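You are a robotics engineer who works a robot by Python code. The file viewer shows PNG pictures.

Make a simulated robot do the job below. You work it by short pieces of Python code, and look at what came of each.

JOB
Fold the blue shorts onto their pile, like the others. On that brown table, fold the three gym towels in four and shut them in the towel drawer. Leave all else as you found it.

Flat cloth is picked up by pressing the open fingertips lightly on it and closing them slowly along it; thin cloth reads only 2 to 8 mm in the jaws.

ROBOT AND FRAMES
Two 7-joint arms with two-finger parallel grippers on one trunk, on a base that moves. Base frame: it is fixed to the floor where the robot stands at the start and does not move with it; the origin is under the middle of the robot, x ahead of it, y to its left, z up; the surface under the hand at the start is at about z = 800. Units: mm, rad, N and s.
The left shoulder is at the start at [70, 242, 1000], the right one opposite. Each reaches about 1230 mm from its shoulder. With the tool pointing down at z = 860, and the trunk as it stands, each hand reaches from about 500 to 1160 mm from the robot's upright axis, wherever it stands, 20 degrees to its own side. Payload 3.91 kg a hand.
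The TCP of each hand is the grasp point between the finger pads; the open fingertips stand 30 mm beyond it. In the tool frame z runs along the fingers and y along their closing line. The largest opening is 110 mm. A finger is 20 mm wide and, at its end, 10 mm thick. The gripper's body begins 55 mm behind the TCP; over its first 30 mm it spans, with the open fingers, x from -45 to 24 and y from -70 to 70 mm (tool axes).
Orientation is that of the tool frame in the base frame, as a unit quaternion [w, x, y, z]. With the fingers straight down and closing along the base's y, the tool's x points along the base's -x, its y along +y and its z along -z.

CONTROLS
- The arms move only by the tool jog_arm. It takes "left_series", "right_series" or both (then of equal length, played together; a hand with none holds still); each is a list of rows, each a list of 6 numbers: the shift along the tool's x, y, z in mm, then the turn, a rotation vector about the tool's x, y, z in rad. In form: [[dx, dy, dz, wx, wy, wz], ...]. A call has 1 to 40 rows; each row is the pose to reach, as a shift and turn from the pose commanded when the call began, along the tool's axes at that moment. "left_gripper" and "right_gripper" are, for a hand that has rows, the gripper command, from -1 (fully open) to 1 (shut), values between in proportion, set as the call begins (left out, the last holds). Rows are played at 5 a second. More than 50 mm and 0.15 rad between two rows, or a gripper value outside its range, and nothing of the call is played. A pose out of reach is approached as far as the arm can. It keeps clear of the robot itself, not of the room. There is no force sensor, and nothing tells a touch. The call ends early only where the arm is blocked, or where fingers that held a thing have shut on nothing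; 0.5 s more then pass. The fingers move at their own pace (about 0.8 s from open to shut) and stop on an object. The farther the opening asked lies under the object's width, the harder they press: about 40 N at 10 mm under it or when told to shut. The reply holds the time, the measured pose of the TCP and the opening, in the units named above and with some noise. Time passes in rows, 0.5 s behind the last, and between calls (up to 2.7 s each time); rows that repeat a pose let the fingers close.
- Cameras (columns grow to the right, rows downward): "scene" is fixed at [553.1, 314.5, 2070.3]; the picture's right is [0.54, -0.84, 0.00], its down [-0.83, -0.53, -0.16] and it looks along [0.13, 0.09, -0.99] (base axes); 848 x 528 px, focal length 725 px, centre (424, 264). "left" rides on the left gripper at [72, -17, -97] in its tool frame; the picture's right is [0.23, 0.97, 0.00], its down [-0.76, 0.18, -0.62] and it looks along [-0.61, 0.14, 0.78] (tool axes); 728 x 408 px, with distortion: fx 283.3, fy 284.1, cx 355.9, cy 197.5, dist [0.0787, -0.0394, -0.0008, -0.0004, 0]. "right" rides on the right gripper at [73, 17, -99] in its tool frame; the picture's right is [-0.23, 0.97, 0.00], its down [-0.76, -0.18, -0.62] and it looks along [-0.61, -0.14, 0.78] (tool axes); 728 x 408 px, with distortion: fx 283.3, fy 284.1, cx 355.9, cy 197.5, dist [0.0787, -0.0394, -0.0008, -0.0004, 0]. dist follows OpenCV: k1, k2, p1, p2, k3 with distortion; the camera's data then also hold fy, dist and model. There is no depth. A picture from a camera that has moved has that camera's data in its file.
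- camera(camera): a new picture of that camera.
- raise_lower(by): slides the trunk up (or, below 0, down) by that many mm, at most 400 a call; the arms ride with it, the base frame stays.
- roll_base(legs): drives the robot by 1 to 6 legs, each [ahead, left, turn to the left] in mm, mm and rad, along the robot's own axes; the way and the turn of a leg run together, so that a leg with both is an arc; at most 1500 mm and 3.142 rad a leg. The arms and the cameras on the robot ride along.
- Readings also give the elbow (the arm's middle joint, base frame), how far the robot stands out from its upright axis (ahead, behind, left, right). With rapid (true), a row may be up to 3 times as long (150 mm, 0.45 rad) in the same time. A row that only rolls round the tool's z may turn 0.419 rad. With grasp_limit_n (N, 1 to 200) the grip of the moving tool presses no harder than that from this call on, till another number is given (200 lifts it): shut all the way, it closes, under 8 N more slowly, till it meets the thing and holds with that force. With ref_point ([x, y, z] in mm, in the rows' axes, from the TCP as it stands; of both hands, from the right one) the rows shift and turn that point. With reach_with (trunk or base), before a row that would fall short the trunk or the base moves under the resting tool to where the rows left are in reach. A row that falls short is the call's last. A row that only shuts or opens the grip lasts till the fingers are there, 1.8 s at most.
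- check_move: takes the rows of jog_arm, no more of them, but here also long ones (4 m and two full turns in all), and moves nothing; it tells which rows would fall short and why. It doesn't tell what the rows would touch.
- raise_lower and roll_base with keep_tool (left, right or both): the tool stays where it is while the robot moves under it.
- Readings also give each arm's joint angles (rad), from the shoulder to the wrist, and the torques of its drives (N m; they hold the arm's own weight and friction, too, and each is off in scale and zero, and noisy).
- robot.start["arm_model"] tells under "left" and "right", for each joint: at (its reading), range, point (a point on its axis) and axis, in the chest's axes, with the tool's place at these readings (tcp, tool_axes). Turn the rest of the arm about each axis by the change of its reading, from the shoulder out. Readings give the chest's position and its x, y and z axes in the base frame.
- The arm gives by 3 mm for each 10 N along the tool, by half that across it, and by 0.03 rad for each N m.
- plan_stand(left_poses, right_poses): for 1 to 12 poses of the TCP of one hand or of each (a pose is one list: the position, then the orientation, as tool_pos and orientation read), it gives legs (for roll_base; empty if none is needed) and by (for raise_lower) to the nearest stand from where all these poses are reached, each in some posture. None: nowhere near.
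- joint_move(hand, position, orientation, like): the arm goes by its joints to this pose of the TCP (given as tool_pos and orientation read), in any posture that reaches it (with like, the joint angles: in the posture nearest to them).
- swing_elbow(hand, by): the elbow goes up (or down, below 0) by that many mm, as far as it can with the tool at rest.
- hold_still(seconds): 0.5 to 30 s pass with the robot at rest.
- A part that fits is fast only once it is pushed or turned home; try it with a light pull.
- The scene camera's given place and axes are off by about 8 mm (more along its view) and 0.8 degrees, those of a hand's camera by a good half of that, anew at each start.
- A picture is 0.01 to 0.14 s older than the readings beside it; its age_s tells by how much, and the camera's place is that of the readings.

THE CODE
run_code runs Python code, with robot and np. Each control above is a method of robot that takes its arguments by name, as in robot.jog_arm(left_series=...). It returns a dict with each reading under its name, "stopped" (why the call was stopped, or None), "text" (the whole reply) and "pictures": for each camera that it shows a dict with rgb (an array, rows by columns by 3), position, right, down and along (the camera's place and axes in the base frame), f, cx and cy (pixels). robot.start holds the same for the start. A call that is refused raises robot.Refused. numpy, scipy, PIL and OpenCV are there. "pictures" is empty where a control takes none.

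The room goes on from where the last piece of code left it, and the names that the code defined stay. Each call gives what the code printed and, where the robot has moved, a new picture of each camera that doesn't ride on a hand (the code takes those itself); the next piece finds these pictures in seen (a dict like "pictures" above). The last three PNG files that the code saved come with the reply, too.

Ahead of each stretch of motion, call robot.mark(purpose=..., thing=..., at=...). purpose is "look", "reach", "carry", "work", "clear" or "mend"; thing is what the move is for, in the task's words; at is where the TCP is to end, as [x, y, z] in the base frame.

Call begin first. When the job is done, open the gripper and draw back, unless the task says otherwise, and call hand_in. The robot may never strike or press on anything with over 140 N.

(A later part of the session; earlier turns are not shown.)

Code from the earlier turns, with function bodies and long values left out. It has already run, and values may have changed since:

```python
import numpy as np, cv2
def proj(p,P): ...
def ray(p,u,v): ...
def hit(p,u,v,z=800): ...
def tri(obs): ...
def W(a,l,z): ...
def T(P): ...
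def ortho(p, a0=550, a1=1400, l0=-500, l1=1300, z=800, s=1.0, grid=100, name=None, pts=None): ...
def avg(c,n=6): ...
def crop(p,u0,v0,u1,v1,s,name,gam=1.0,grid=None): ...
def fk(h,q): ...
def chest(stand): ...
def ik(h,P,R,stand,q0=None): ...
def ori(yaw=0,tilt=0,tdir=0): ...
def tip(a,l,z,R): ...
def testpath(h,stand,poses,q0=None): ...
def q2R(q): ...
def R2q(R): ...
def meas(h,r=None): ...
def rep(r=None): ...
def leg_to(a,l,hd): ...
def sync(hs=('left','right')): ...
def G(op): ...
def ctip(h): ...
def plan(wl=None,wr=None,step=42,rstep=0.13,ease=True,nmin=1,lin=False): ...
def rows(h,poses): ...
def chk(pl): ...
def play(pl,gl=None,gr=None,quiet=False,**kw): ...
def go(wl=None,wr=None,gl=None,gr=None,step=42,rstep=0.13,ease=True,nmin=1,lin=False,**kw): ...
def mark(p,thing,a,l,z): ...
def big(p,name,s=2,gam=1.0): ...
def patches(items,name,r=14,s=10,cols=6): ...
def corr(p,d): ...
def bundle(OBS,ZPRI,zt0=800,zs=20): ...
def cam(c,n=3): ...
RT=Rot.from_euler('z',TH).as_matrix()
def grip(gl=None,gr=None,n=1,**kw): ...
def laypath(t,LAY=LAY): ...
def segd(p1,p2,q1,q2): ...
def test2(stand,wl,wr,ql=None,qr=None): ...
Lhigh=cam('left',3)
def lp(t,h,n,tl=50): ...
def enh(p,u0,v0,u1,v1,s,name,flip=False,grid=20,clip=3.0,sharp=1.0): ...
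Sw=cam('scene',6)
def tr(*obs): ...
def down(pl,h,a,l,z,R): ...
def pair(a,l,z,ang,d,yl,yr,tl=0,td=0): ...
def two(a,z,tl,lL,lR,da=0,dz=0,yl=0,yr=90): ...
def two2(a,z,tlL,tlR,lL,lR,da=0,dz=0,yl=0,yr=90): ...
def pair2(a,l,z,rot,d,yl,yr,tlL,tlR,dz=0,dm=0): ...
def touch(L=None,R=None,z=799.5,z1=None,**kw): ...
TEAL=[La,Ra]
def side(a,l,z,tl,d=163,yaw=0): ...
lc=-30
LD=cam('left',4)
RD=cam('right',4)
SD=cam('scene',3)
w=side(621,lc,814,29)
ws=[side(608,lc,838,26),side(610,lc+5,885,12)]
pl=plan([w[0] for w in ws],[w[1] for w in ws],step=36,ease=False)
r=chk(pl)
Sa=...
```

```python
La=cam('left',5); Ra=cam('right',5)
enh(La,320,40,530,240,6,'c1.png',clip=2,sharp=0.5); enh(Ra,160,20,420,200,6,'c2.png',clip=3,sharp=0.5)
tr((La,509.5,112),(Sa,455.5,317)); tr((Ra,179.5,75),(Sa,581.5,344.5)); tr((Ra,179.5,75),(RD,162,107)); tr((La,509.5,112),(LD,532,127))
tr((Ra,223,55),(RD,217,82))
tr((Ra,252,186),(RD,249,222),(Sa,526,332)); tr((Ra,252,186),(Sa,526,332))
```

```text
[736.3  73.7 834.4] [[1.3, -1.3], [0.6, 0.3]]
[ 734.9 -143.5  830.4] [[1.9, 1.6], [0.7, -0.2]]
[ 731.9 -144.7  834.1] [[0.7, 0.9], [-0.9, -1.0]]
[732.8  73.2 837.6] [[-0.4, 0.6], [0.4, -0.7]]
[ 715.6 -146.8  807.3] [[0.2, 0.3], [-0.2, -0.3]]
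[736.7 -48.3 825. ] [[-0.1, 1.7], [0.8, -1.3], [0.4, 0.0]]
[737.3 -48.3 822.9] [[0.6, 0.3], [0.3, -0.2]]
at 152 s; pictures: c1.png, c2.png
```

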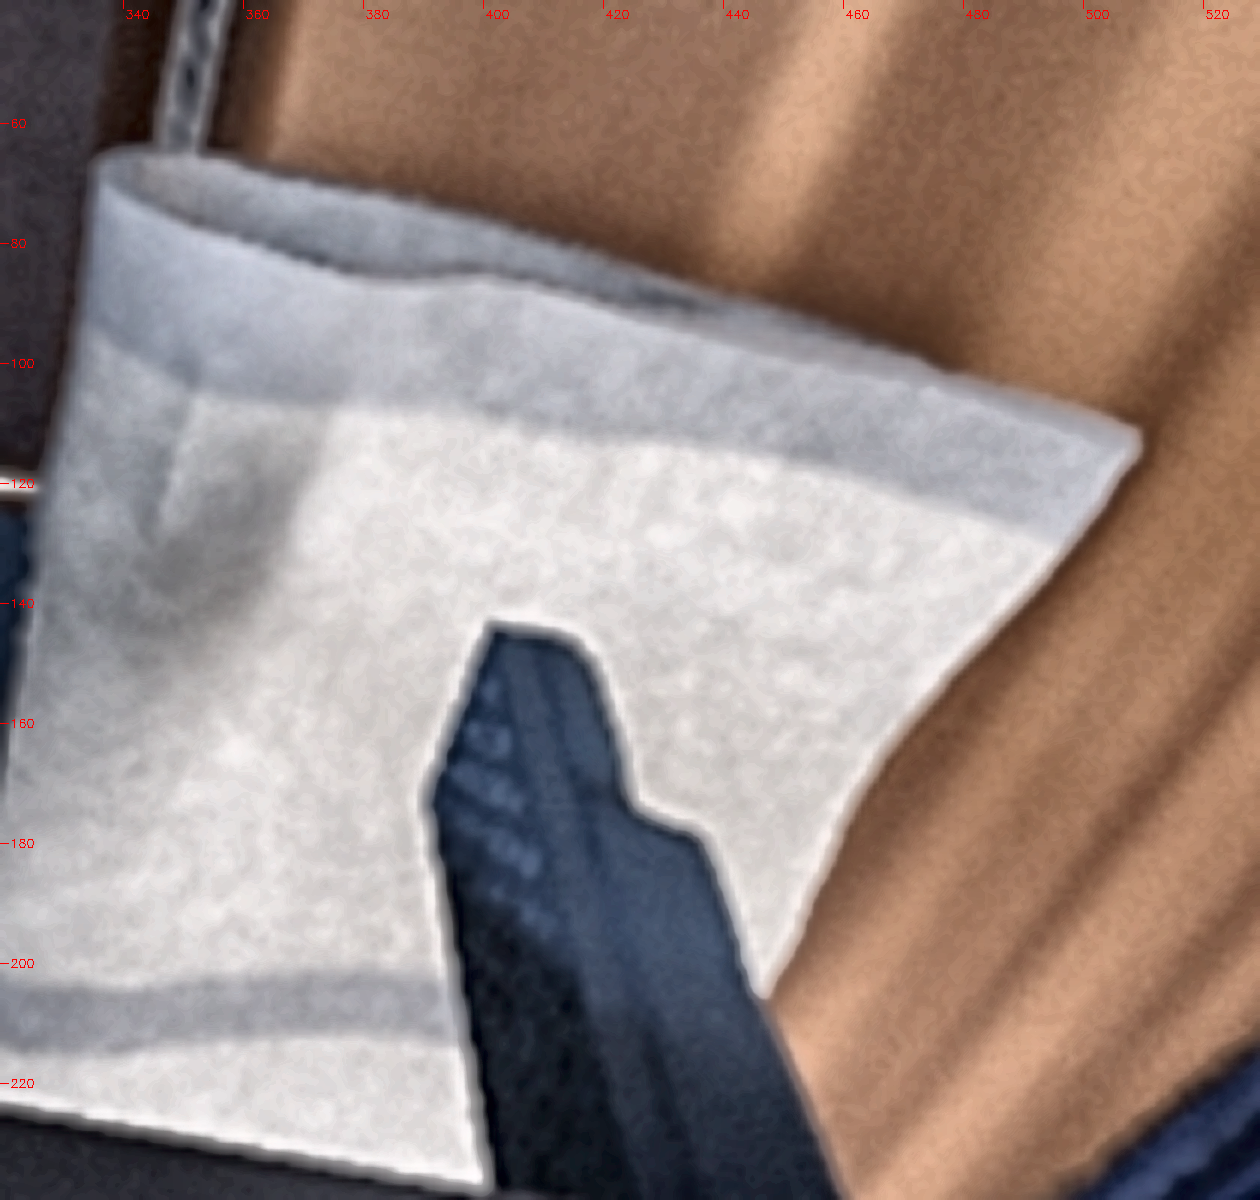

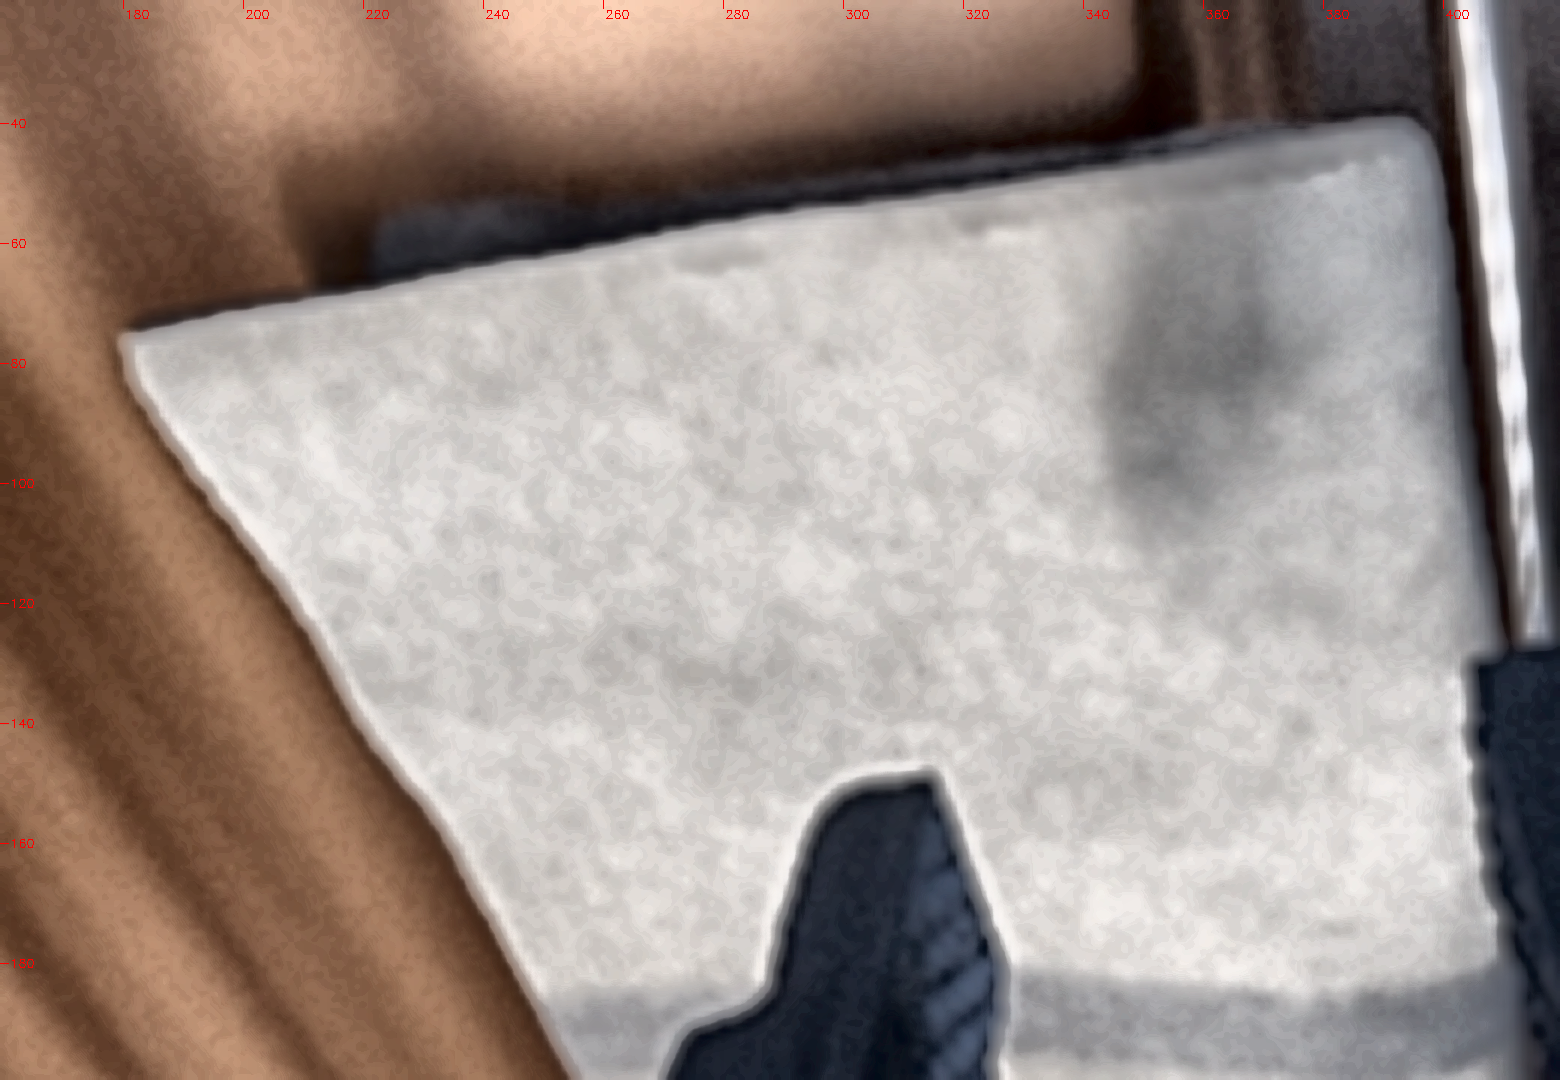

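```python
mark('reach','teal gym towel',915,880,960)
pl=plan([(760,350,960,ori(-60)),(915,880,965,ori(0))],[(750,120,950,ori(90)),(960,660,930,ori(90))],step=48,rstep=0.14); print(len(pl['left'])); r=chk(pl)
if 'every row' in r['text']:
    play(pl,gl=110,gr=110)
    Lt=cam('left',6); Rt=cam('right',6); enh(Lt,160,0,560,260,4,'c1.png',flip=True,clip=2,sharp=0.6); enh(Rt,160,20,600,290,3.5,'c2.png',flip=True,clip=2,sharp=0.6)
```

```text
21
every row is in reach
t=157.3 stopped=None
 left: tip [915.7 879.4 964.7] open 110.0 q [ 1.84  1.09 -1.54  1.83  1.75 -1.79  0.75] elb [ 524. 1180. 1077.] err [ 0.7 -0.6 -0.3]
 right: tip [960.  659.8 929.1] open 110.0 q [ 1.9   0.16 -1.71  1.47  1.89 -1.52 -0.28] elb [ 776.  186. 1170.] err [-0.1 -0.1 -0.9]
 base [190. 471.] hd 0.6 chestz 1000.5
at 157 s; pictures: scene, c1.png, c2.png
```

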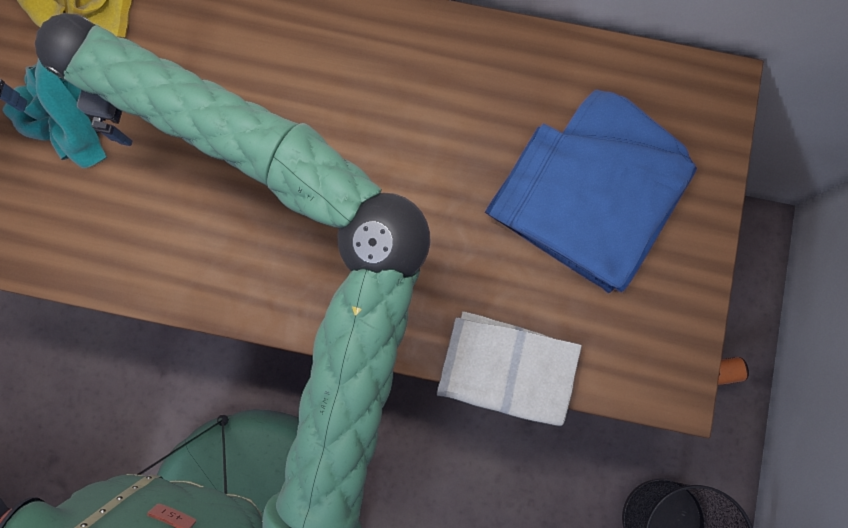

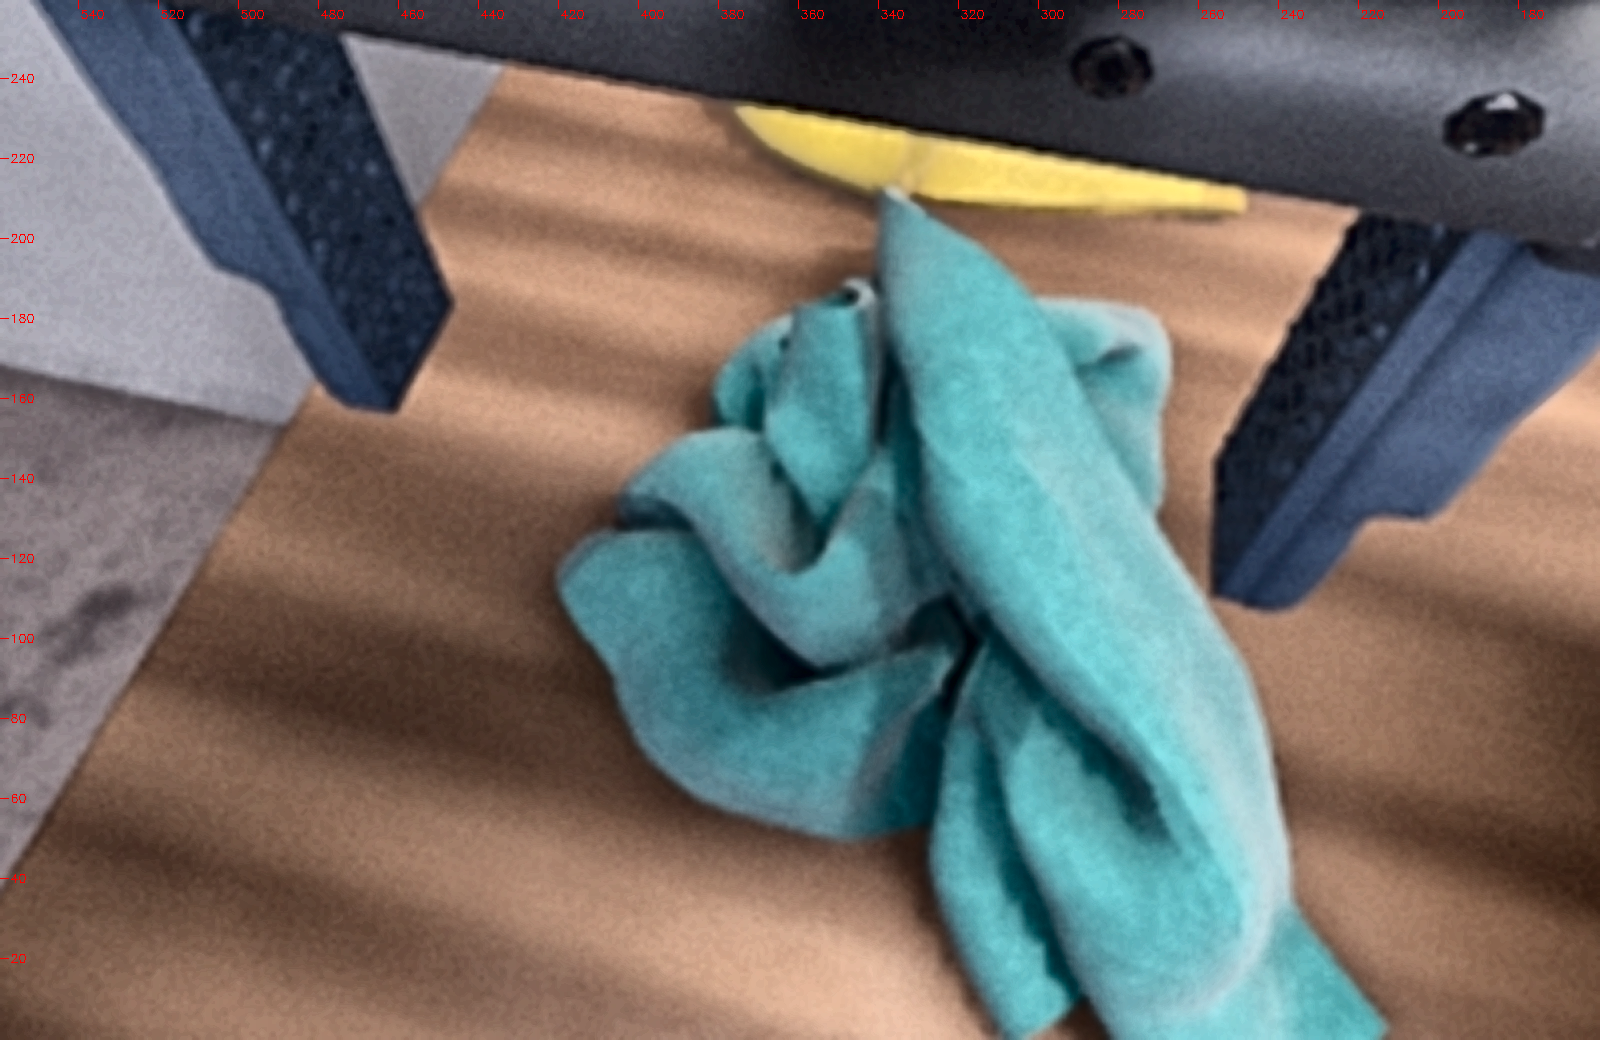

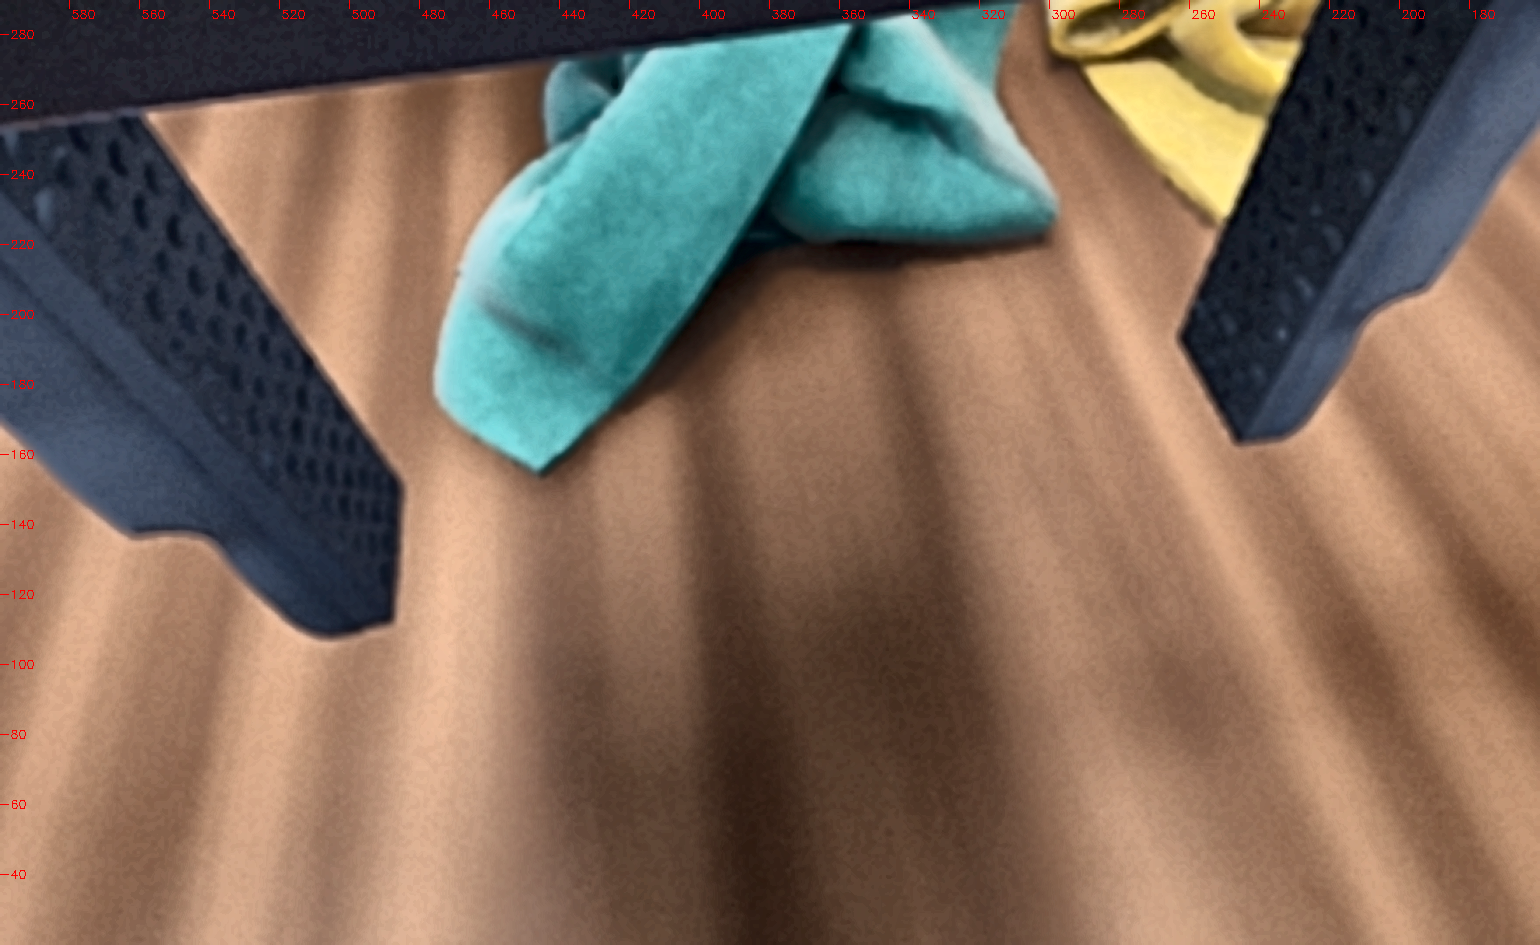

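```python
enh(TEAL[0],530,0,728,190,7,'c1.png',flip=True,clip=2,sharp=0.5,grid=10)
enh(Sw,0,25,120,175,9,'c2.png',clip=2,sharp=0.6,grid=10)
enh(Lhigh,555,95,715,250,8,'c3.png',flip=True,clip=2,sharp=0.6,grid=10)
tr((Rt,445,155),(Lt,213,2),(TEAL[1],562,90))
tr((TEAL[0],610,167),(Sw,49,40))
tr((TEAL[0],548,135),(Sw,100,62),(Rt,298,229))
```

```text
[895.5 748.7 805.8] [[1.1, 0.6], [0.8, 0.5], [-1.4, 0.7]]
[1076.7  888.1  833.4] [[-0.4, 0.7], [-0.0, 0.6]]
[1057.7  789.7  825.8] [[1.4, 2.3], [0.8, 0.6], [0.9, -1.6]]
at 157 s; pictures: c1.png, c2.png, c3.png
```

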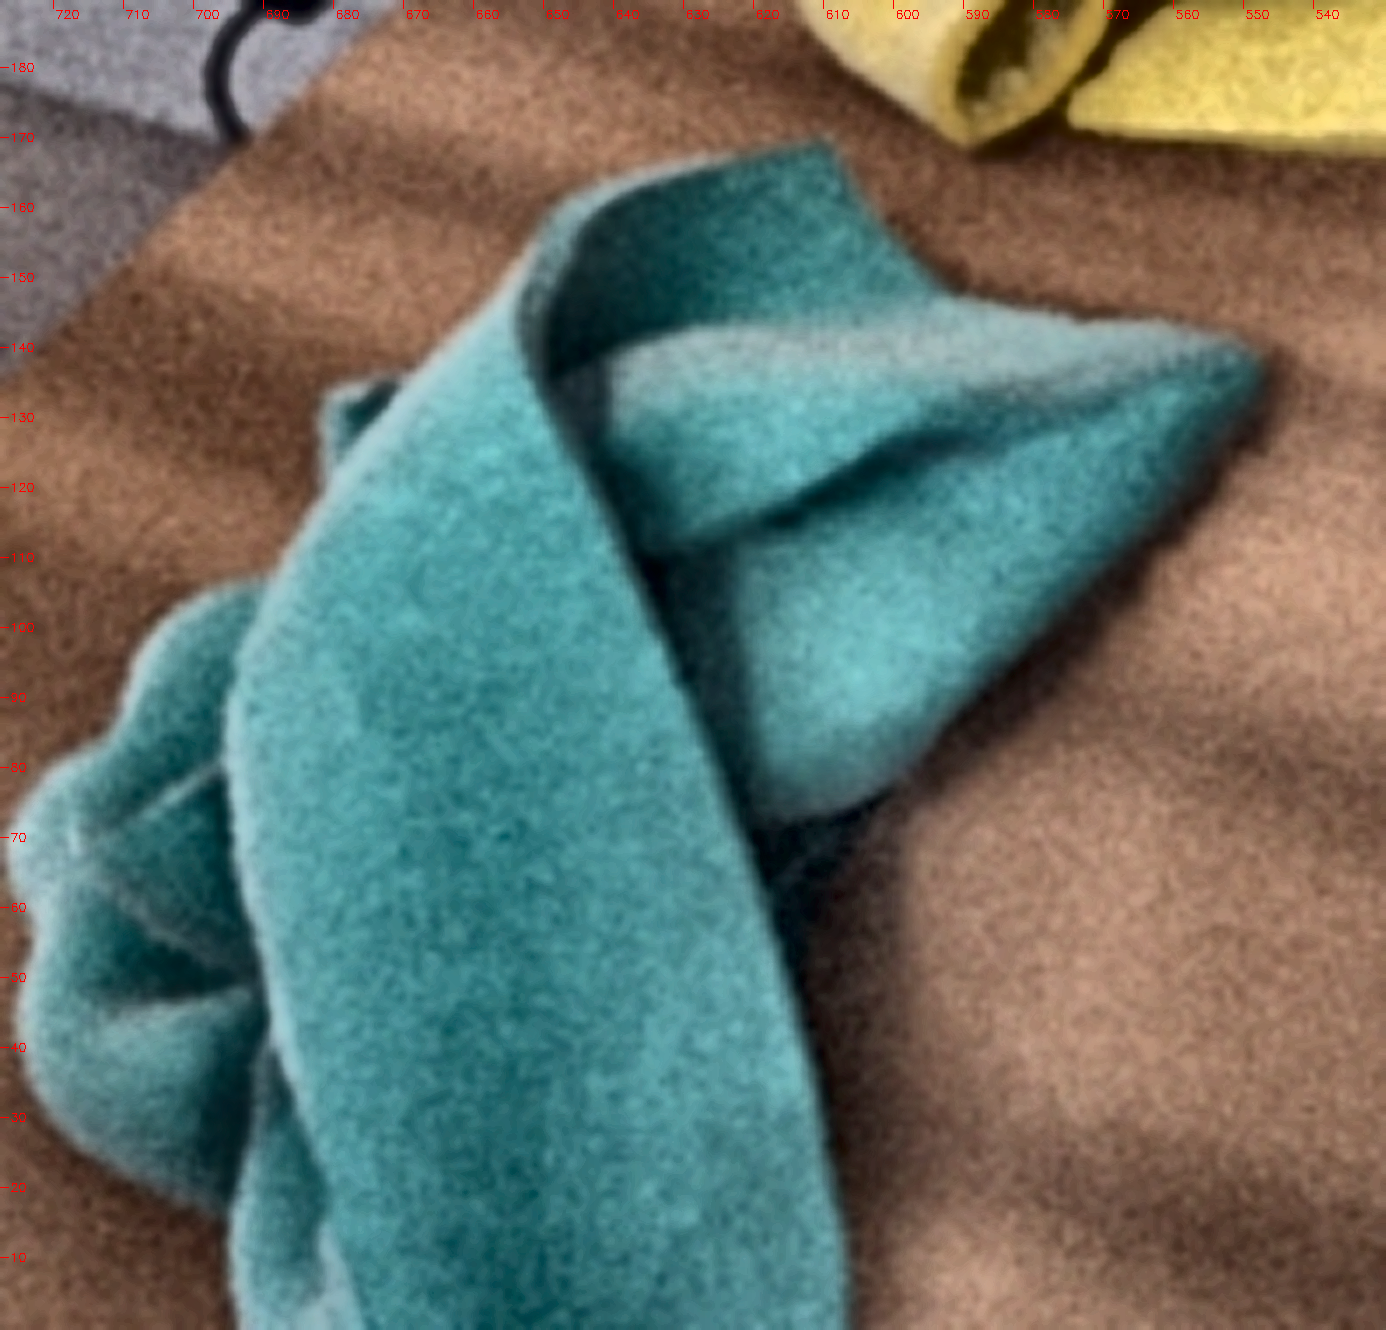

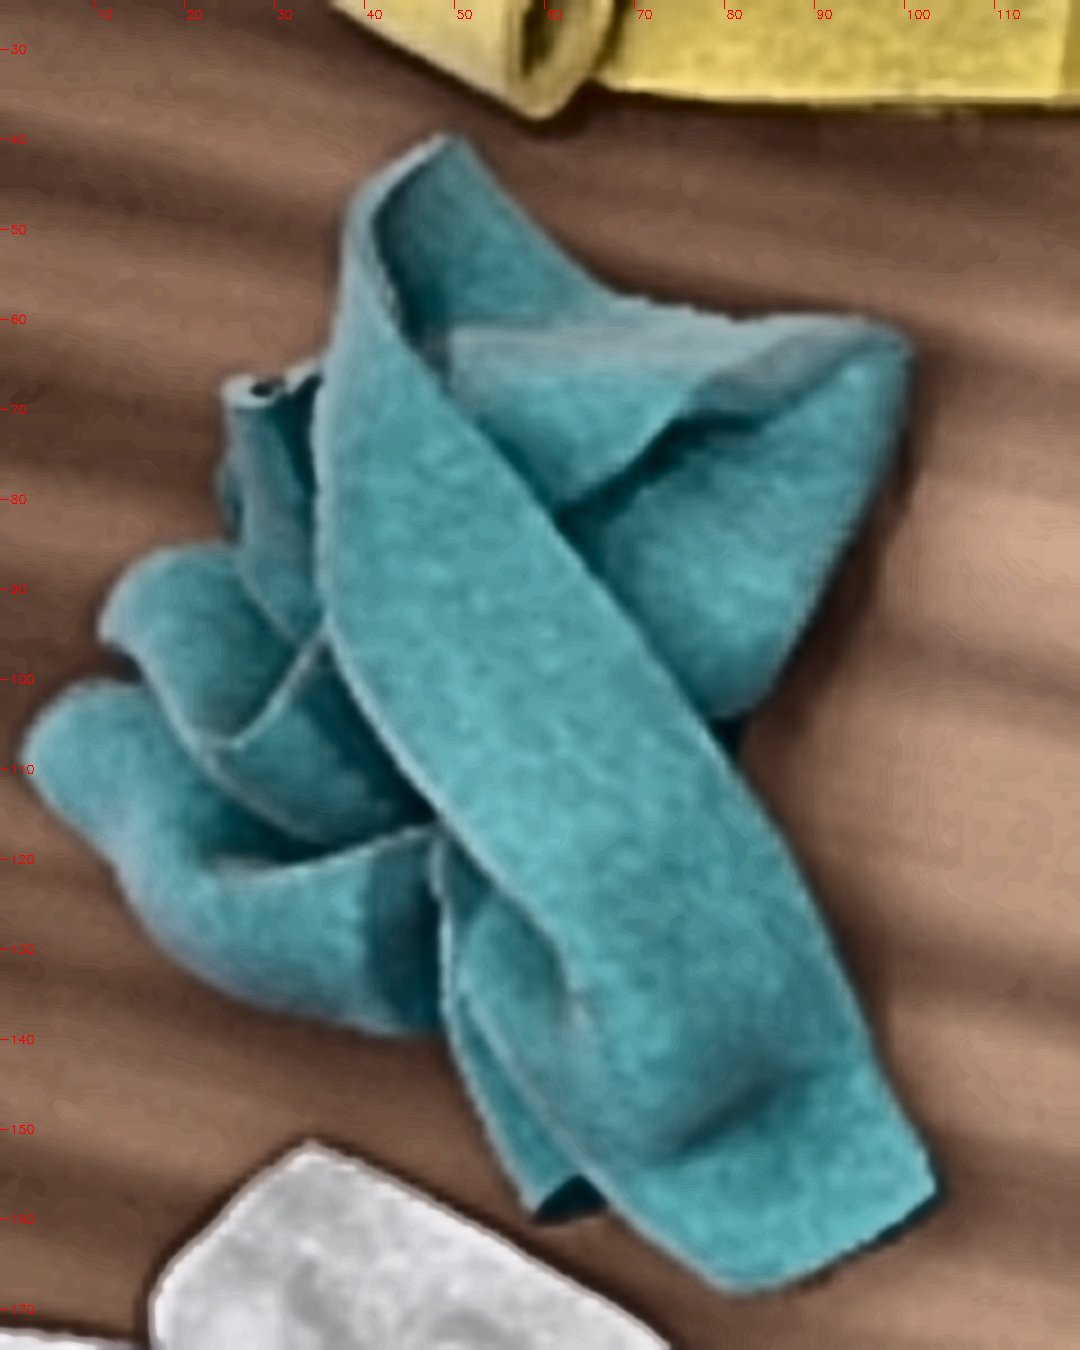

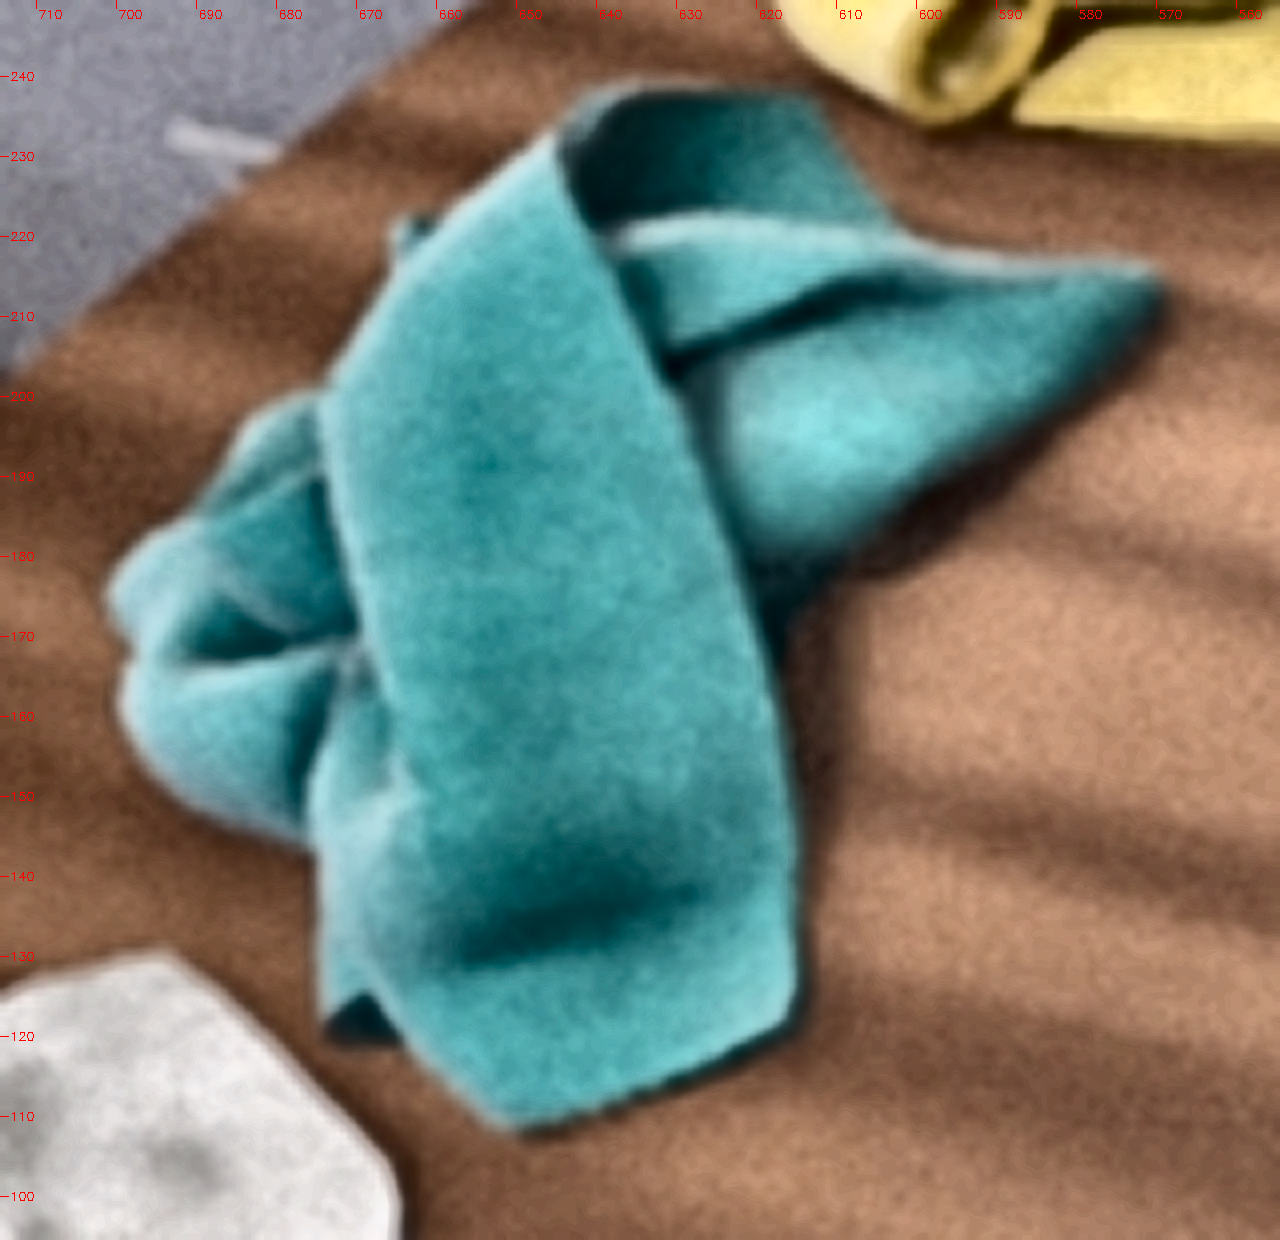

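```python
mark('reach','teal gym towel',1068,880,925)
pl=plan([(1068,880,925,ori(-90,15,90))],[(903,772,880,ori(123))],step=45,rstep=0.145); print(len(pl['left'])); r=chk(pl)
if 'every row' in r['text']:
    play(pl,gl=60,gr=50)
    Lt2=cam('left',6); Rt2=cam('right',6); enh(Lt2,160,0,560,260,4,'c1.png',flip=True,clip=2,sharp=0.6); enh(Rt2,100,0,560,290,3.5,'c2.png',flip=True,clip=2,sharp=0.6)
```

```text
12
every row is in reach
t=160.3 stopped=None
 left: tip [1068.5  879.3  924.8] open 59.3 q [ 1.79  0.82 -1.63  1.48  1.49 -1.83 -0.96] elb [ 639. 1090. 1087.] err [ 0.4 -0.6 -0.2]
 right: tip [902.9 771.6 879. ] open 49.9 q [ 1.83 -0.01 -1.68  1.43  1.83 -1.5  -0.71] elb [ 786.  279. 1135.] err [-0.1 -0.3 -1. ]
 base [190. 471.] hd 0.6 chestz 1001.0
at 160 s; pictures: scene, c1.png, c2.png
```

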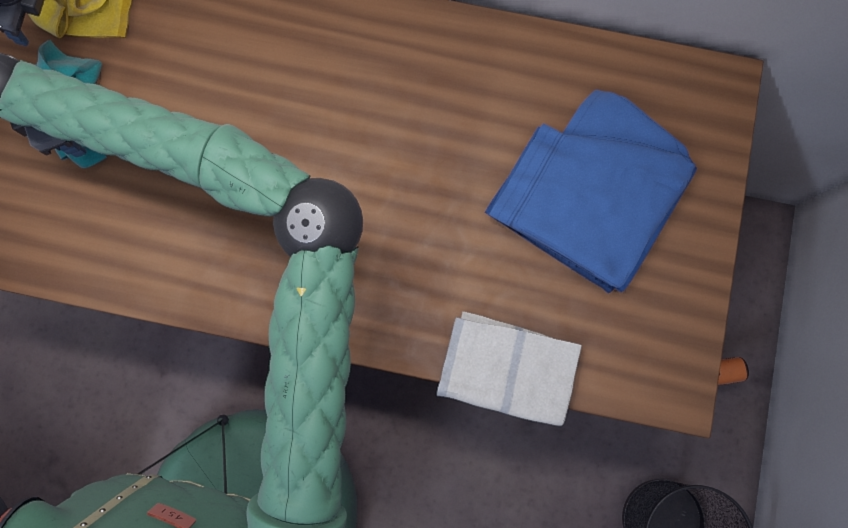

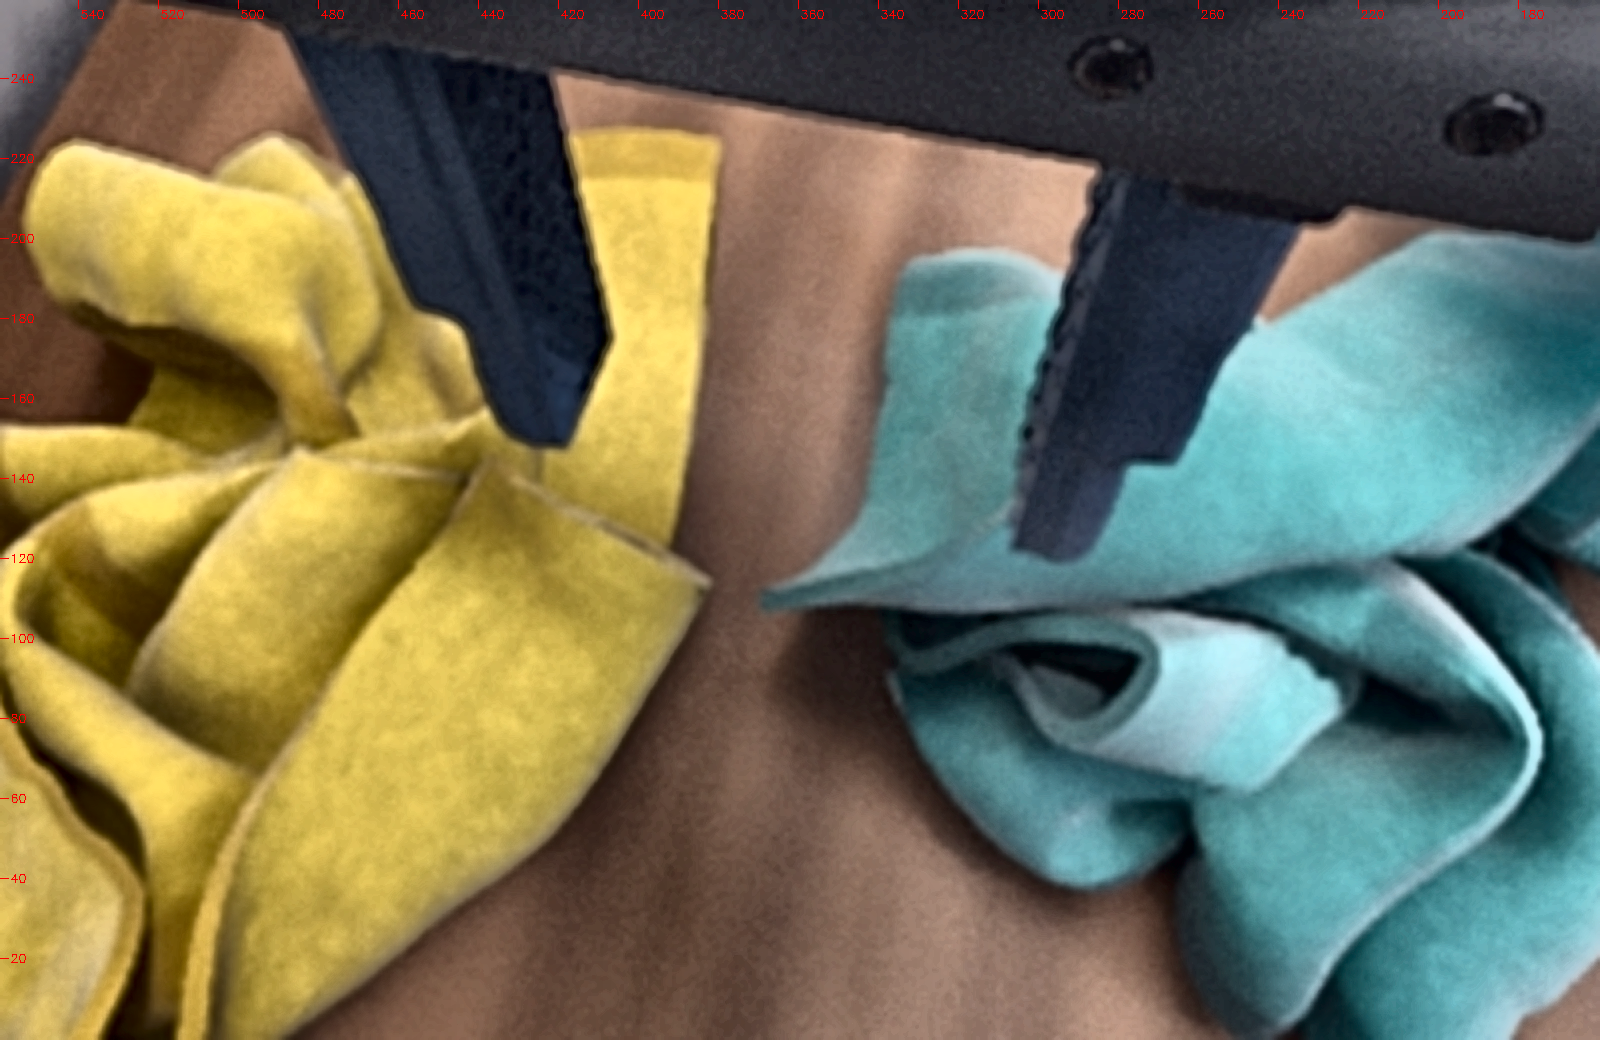

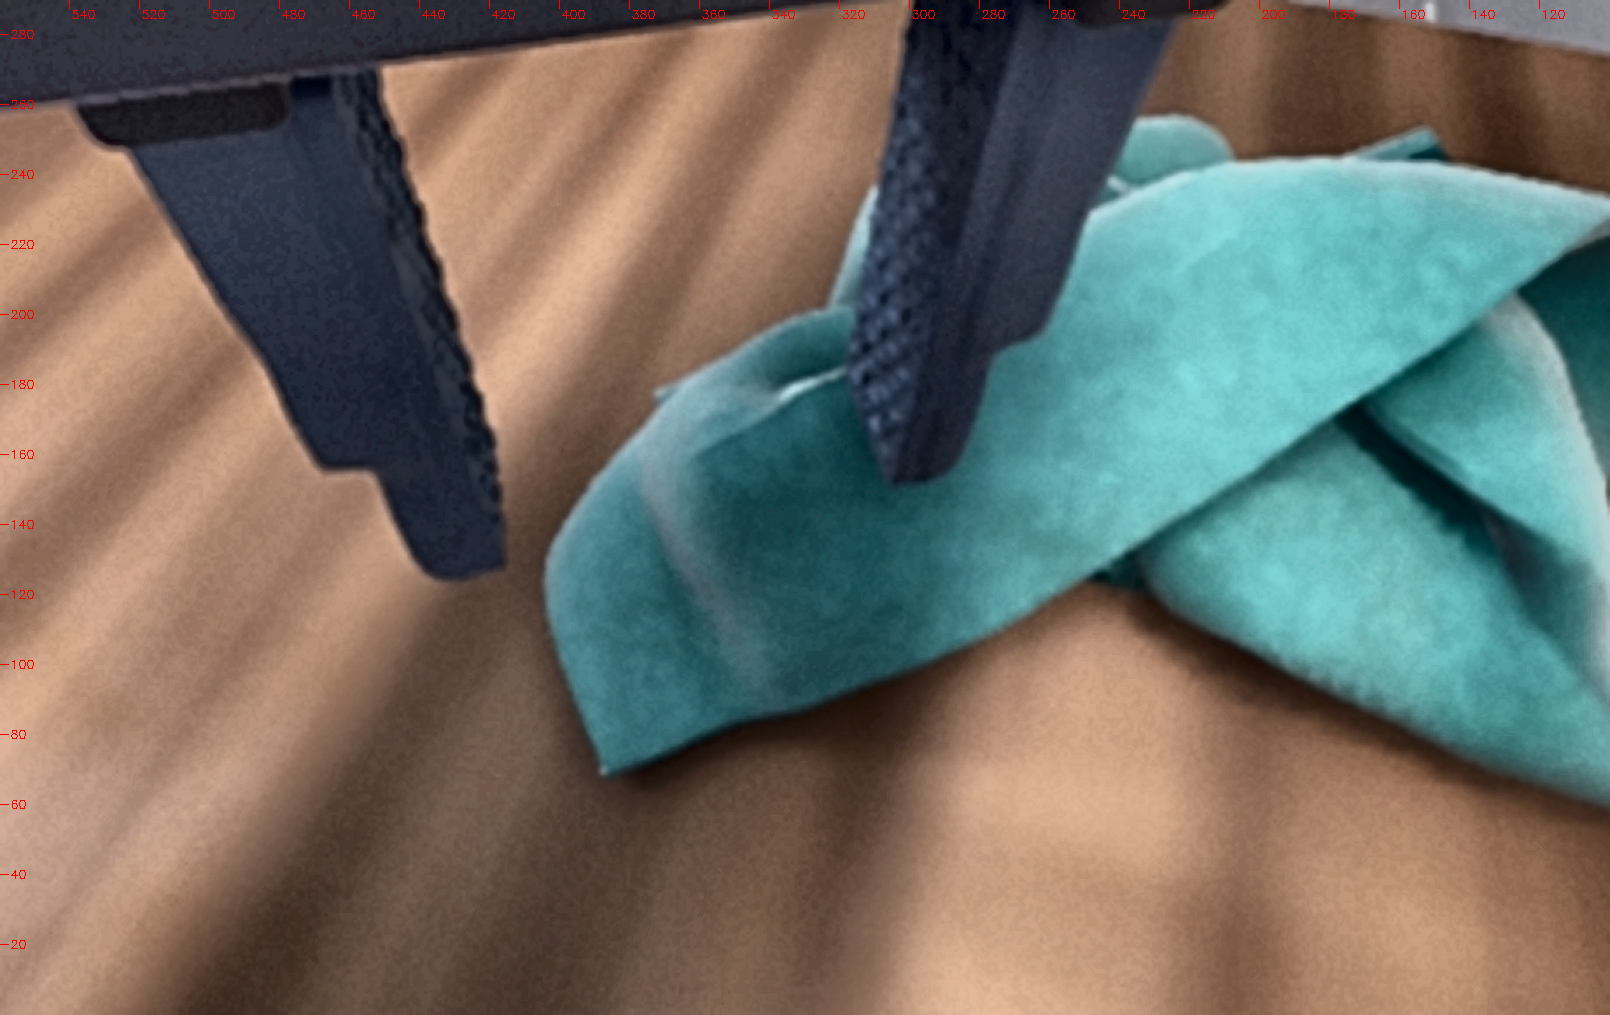

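```python
def trace(pA,ptsA,pB,ptsB,others=()):
    B=np.array(ptsB,float); s=np.r_[0,np.cumsum(np.linalg.norm(np.diff(B,axis=0),axis=1))]; ss=np.linspace(0,s[-1],200)
    Bd=np.stack([np.interp(ss,s,B[:,i]) for i in range(2)],1); out=[]
    for u,v in ptsA:
        c=[tri([(pA,u,v),(pB,*b)]) for b in Bd]; e=[np.abs(x[1]).sum() for x in c]; i=int(np.argmin(e)); X=c[i][0]; out.append(X)
        print((u,v),T(X).round(0),round(e[i],1),Bd[i].round(0),[proj(o,X).round(0) for o in others])
    return out
tr((Lt2,369,109),(TEAL[0],610,169),(Sw,49,39.5))
trace(TEAL[0],[(610,169),(620,168),(630,165.5),(640,162.5),(647,157),(651,150),(652,143),(649,134),(640,115),(625,80)],Sw,[(49,39.5),(44,43),(41,47),(40.5,52),(42,57),(46,64),(62,82),(80,108)],(Lt2,Lt))
print('side edge'); trace(TEAL[0],[(606,162),(600,154),(594,148)],Sw,[(49,39.5),(52,42),(58,50),(66,57)],(Lt2,Lt))
print('lump'); trace(TEAL[0],[(640,138),(630,143),(615,144),(600,146)],Sw,[(50,62),(60,60),(68,58),(80,60)],(Lt2,Lt))
tr((Rt2,387.5,68),(Rt,445,155),(Lt,213,2))
ortho(Rt2,840,980,720,860,z=806,s=5,grid=20,name='c1.png')
enh(Lt2,290,70,400,200,9,'c2.png',flip=True,clip=2,sharp=0.6,grid=10)
```

```text
[1079.6  891.6  830.9] [[-0.6, 0.3], [-1.1, -0.0], [-0.7, -0.2]]
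(610, 169) [1077.  888.  836.] 0.2 [49. 40.] [array([365., 115.]), array([334., 213.])]
(620, 168) [1068.  882.  850.] 0.2 [46. 42.] [array([353., 121.]), array([331., 214.])]
(630, 165.5) [1058.  879.  860.] 0.4 [43. 44.] [array([340., 125.]), array([329., 213.])]
(640, 162.5) [1048.  874.  871.] 0.3 [41. 47.] [array([325., 131.]), array([325., 212.])]
(647, 157) [1038.  869.  876.] 0.4 [41. 52.] [array([309., 137.]), array([322., 208.])]
(651, 150) [1029.  862.  879.] 0.3 [42. 57.] [array([293., 145.]), array([316., 202.])]
(652, 143) [1021.  855.  880.] 0.1 [45. 61.] [array([280., 154.]), array([309., 196.])]
(649, 134) [1014.  847.  877.] 0.2 [49. 67.] [array([269., 161.]), array([302., 186.])]
(640, 115) [1000.  829.  869.] 0.3 [59. 78.] [array([251., 176.]), array([287., 166.])]
(625, 80) [976. 807. 846.] 0.3 [74. 99.] [array([226., 186.]), array([270., 127.])]
side edge
(606, 162) [1069.  875.  835.] 0.1 [54. 45.] [array([352., 128.]), array([325., 206.])]
(600, 154) [1066.  873.  822.] 0.1 [59. 51.] [array([347., 126.]), array([325., 197.])]
(594, 148) [1062.  867.  814.] 0.1 [64. 55.] [array([342., 131.]), array([321., 190.])]
lump
(640, 138) [1024.  852.  869.] 3.6 [50. 62.] [array([287., 154.]), array([308., 190.])]
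(630, 143) [1029.  843.  871.] 0.1 [55. 61.] [array([292., 168.]), array([298., 194.])]
(615, 144) [1038.  840.  859.] 0.1 [61. 60.] [array([305., 168.]), array([296., 192.])]
(600, 146) [1047.  836.  849.] 0.6 [68. 58.] [array([316., 171.]), array([293., 192.])]
[895.7 748.  805.2] [[-0.4, -0.3], [0.7, -0.2], [0.2, 0.5]]
at 160 s; pictures: c1.png, c2.png
```

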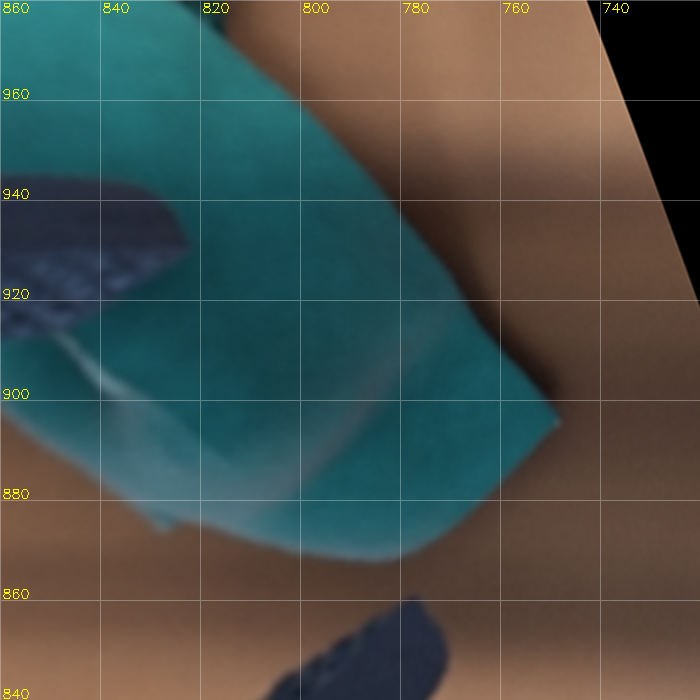

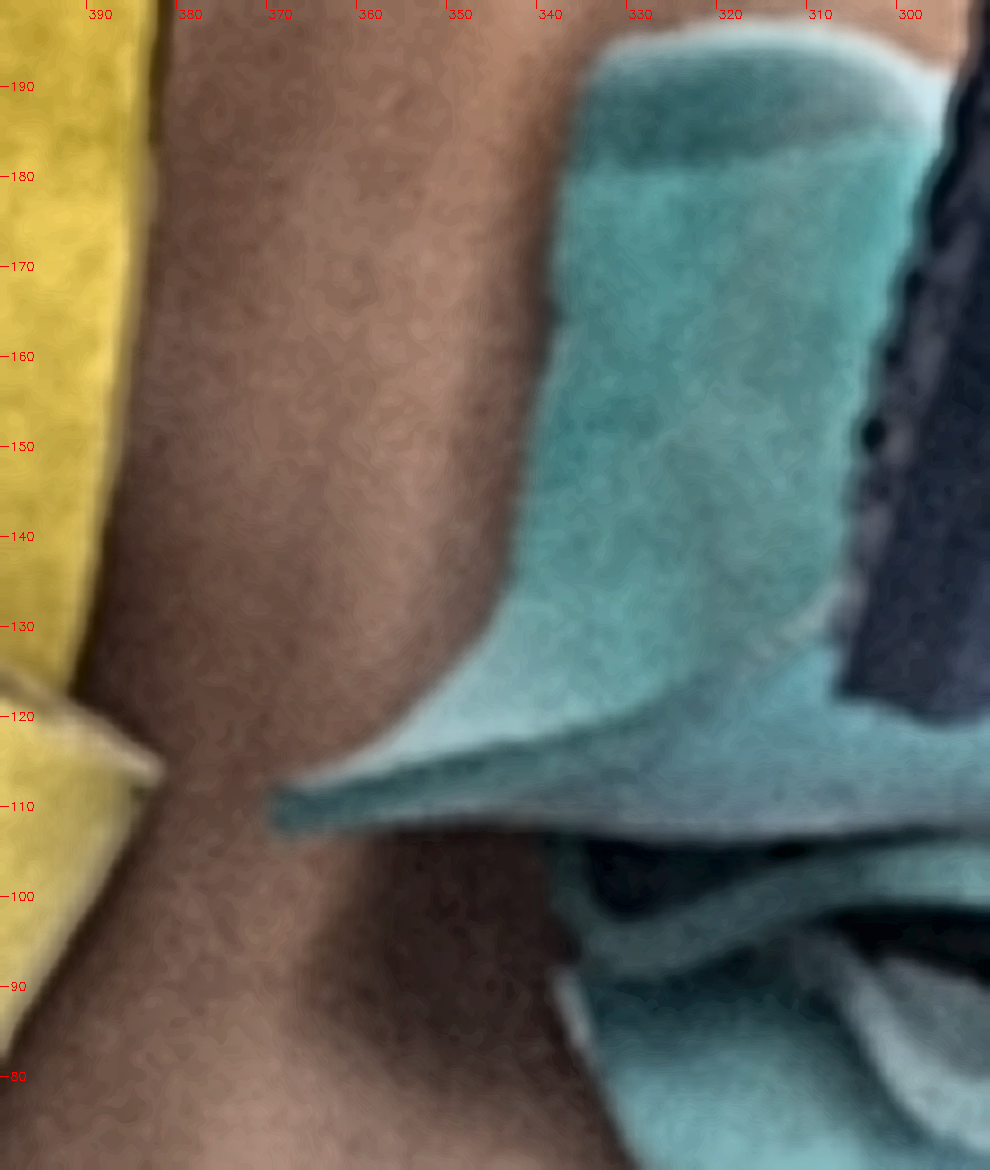

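```python
RF=ori(17,25,197); zF=RT.T@RF[:,2]; tF=np.array([1059.5,885,826.])
mark('reach','teal gym towel',*tF)
pre=tF-38*zF
pl=plan([(1075,885,915,ori(-30,15,160)),(*pre,RF)],[(903,773,870,ori(127)),(904,773.5,850,ori(130))],step=40,rstep=0.145); print(len(pl['left'])); r=chk(pl)
if 'every row' in r['text']:
    play(pl,gl=24,gr=34)
    La=cam('left',5); enh(La,240,20,480,250,5,'c1.png',flip=True,clip=2,sharp=0.5)
    print(proj(La,W(1079,891,832)),proj(La,W(*tF)),proj(La,W(1048,877,871)))
```

```text
14
every row is in reach
t=163.6 stopped=None
 left: tip [1075.6  888.7  859.9] open 24.2 q [ 1.77  0.74 -1.8   1.13  2.01 -1.88  0.7 ] elb [ 672. 1054. 1078.] err [ 0.6 -1.  -0.4]
 right: tip [904.2 773.5 849.4] open 35.9 q [ 1.8  -0.02 -1.7   1.44  1.8  -1.47 -0.83] elb [ 789.  280. 1118.] err [ 0.1  0.  -0.6]
 base [190. 471.] hd 0.6 chestz 1000.5
[355.76566416 154.2608689 ] [361.68428936 121.76147609] [369.94961824  90.09213979]
at 164 s; pictures: scene, c1.png
```

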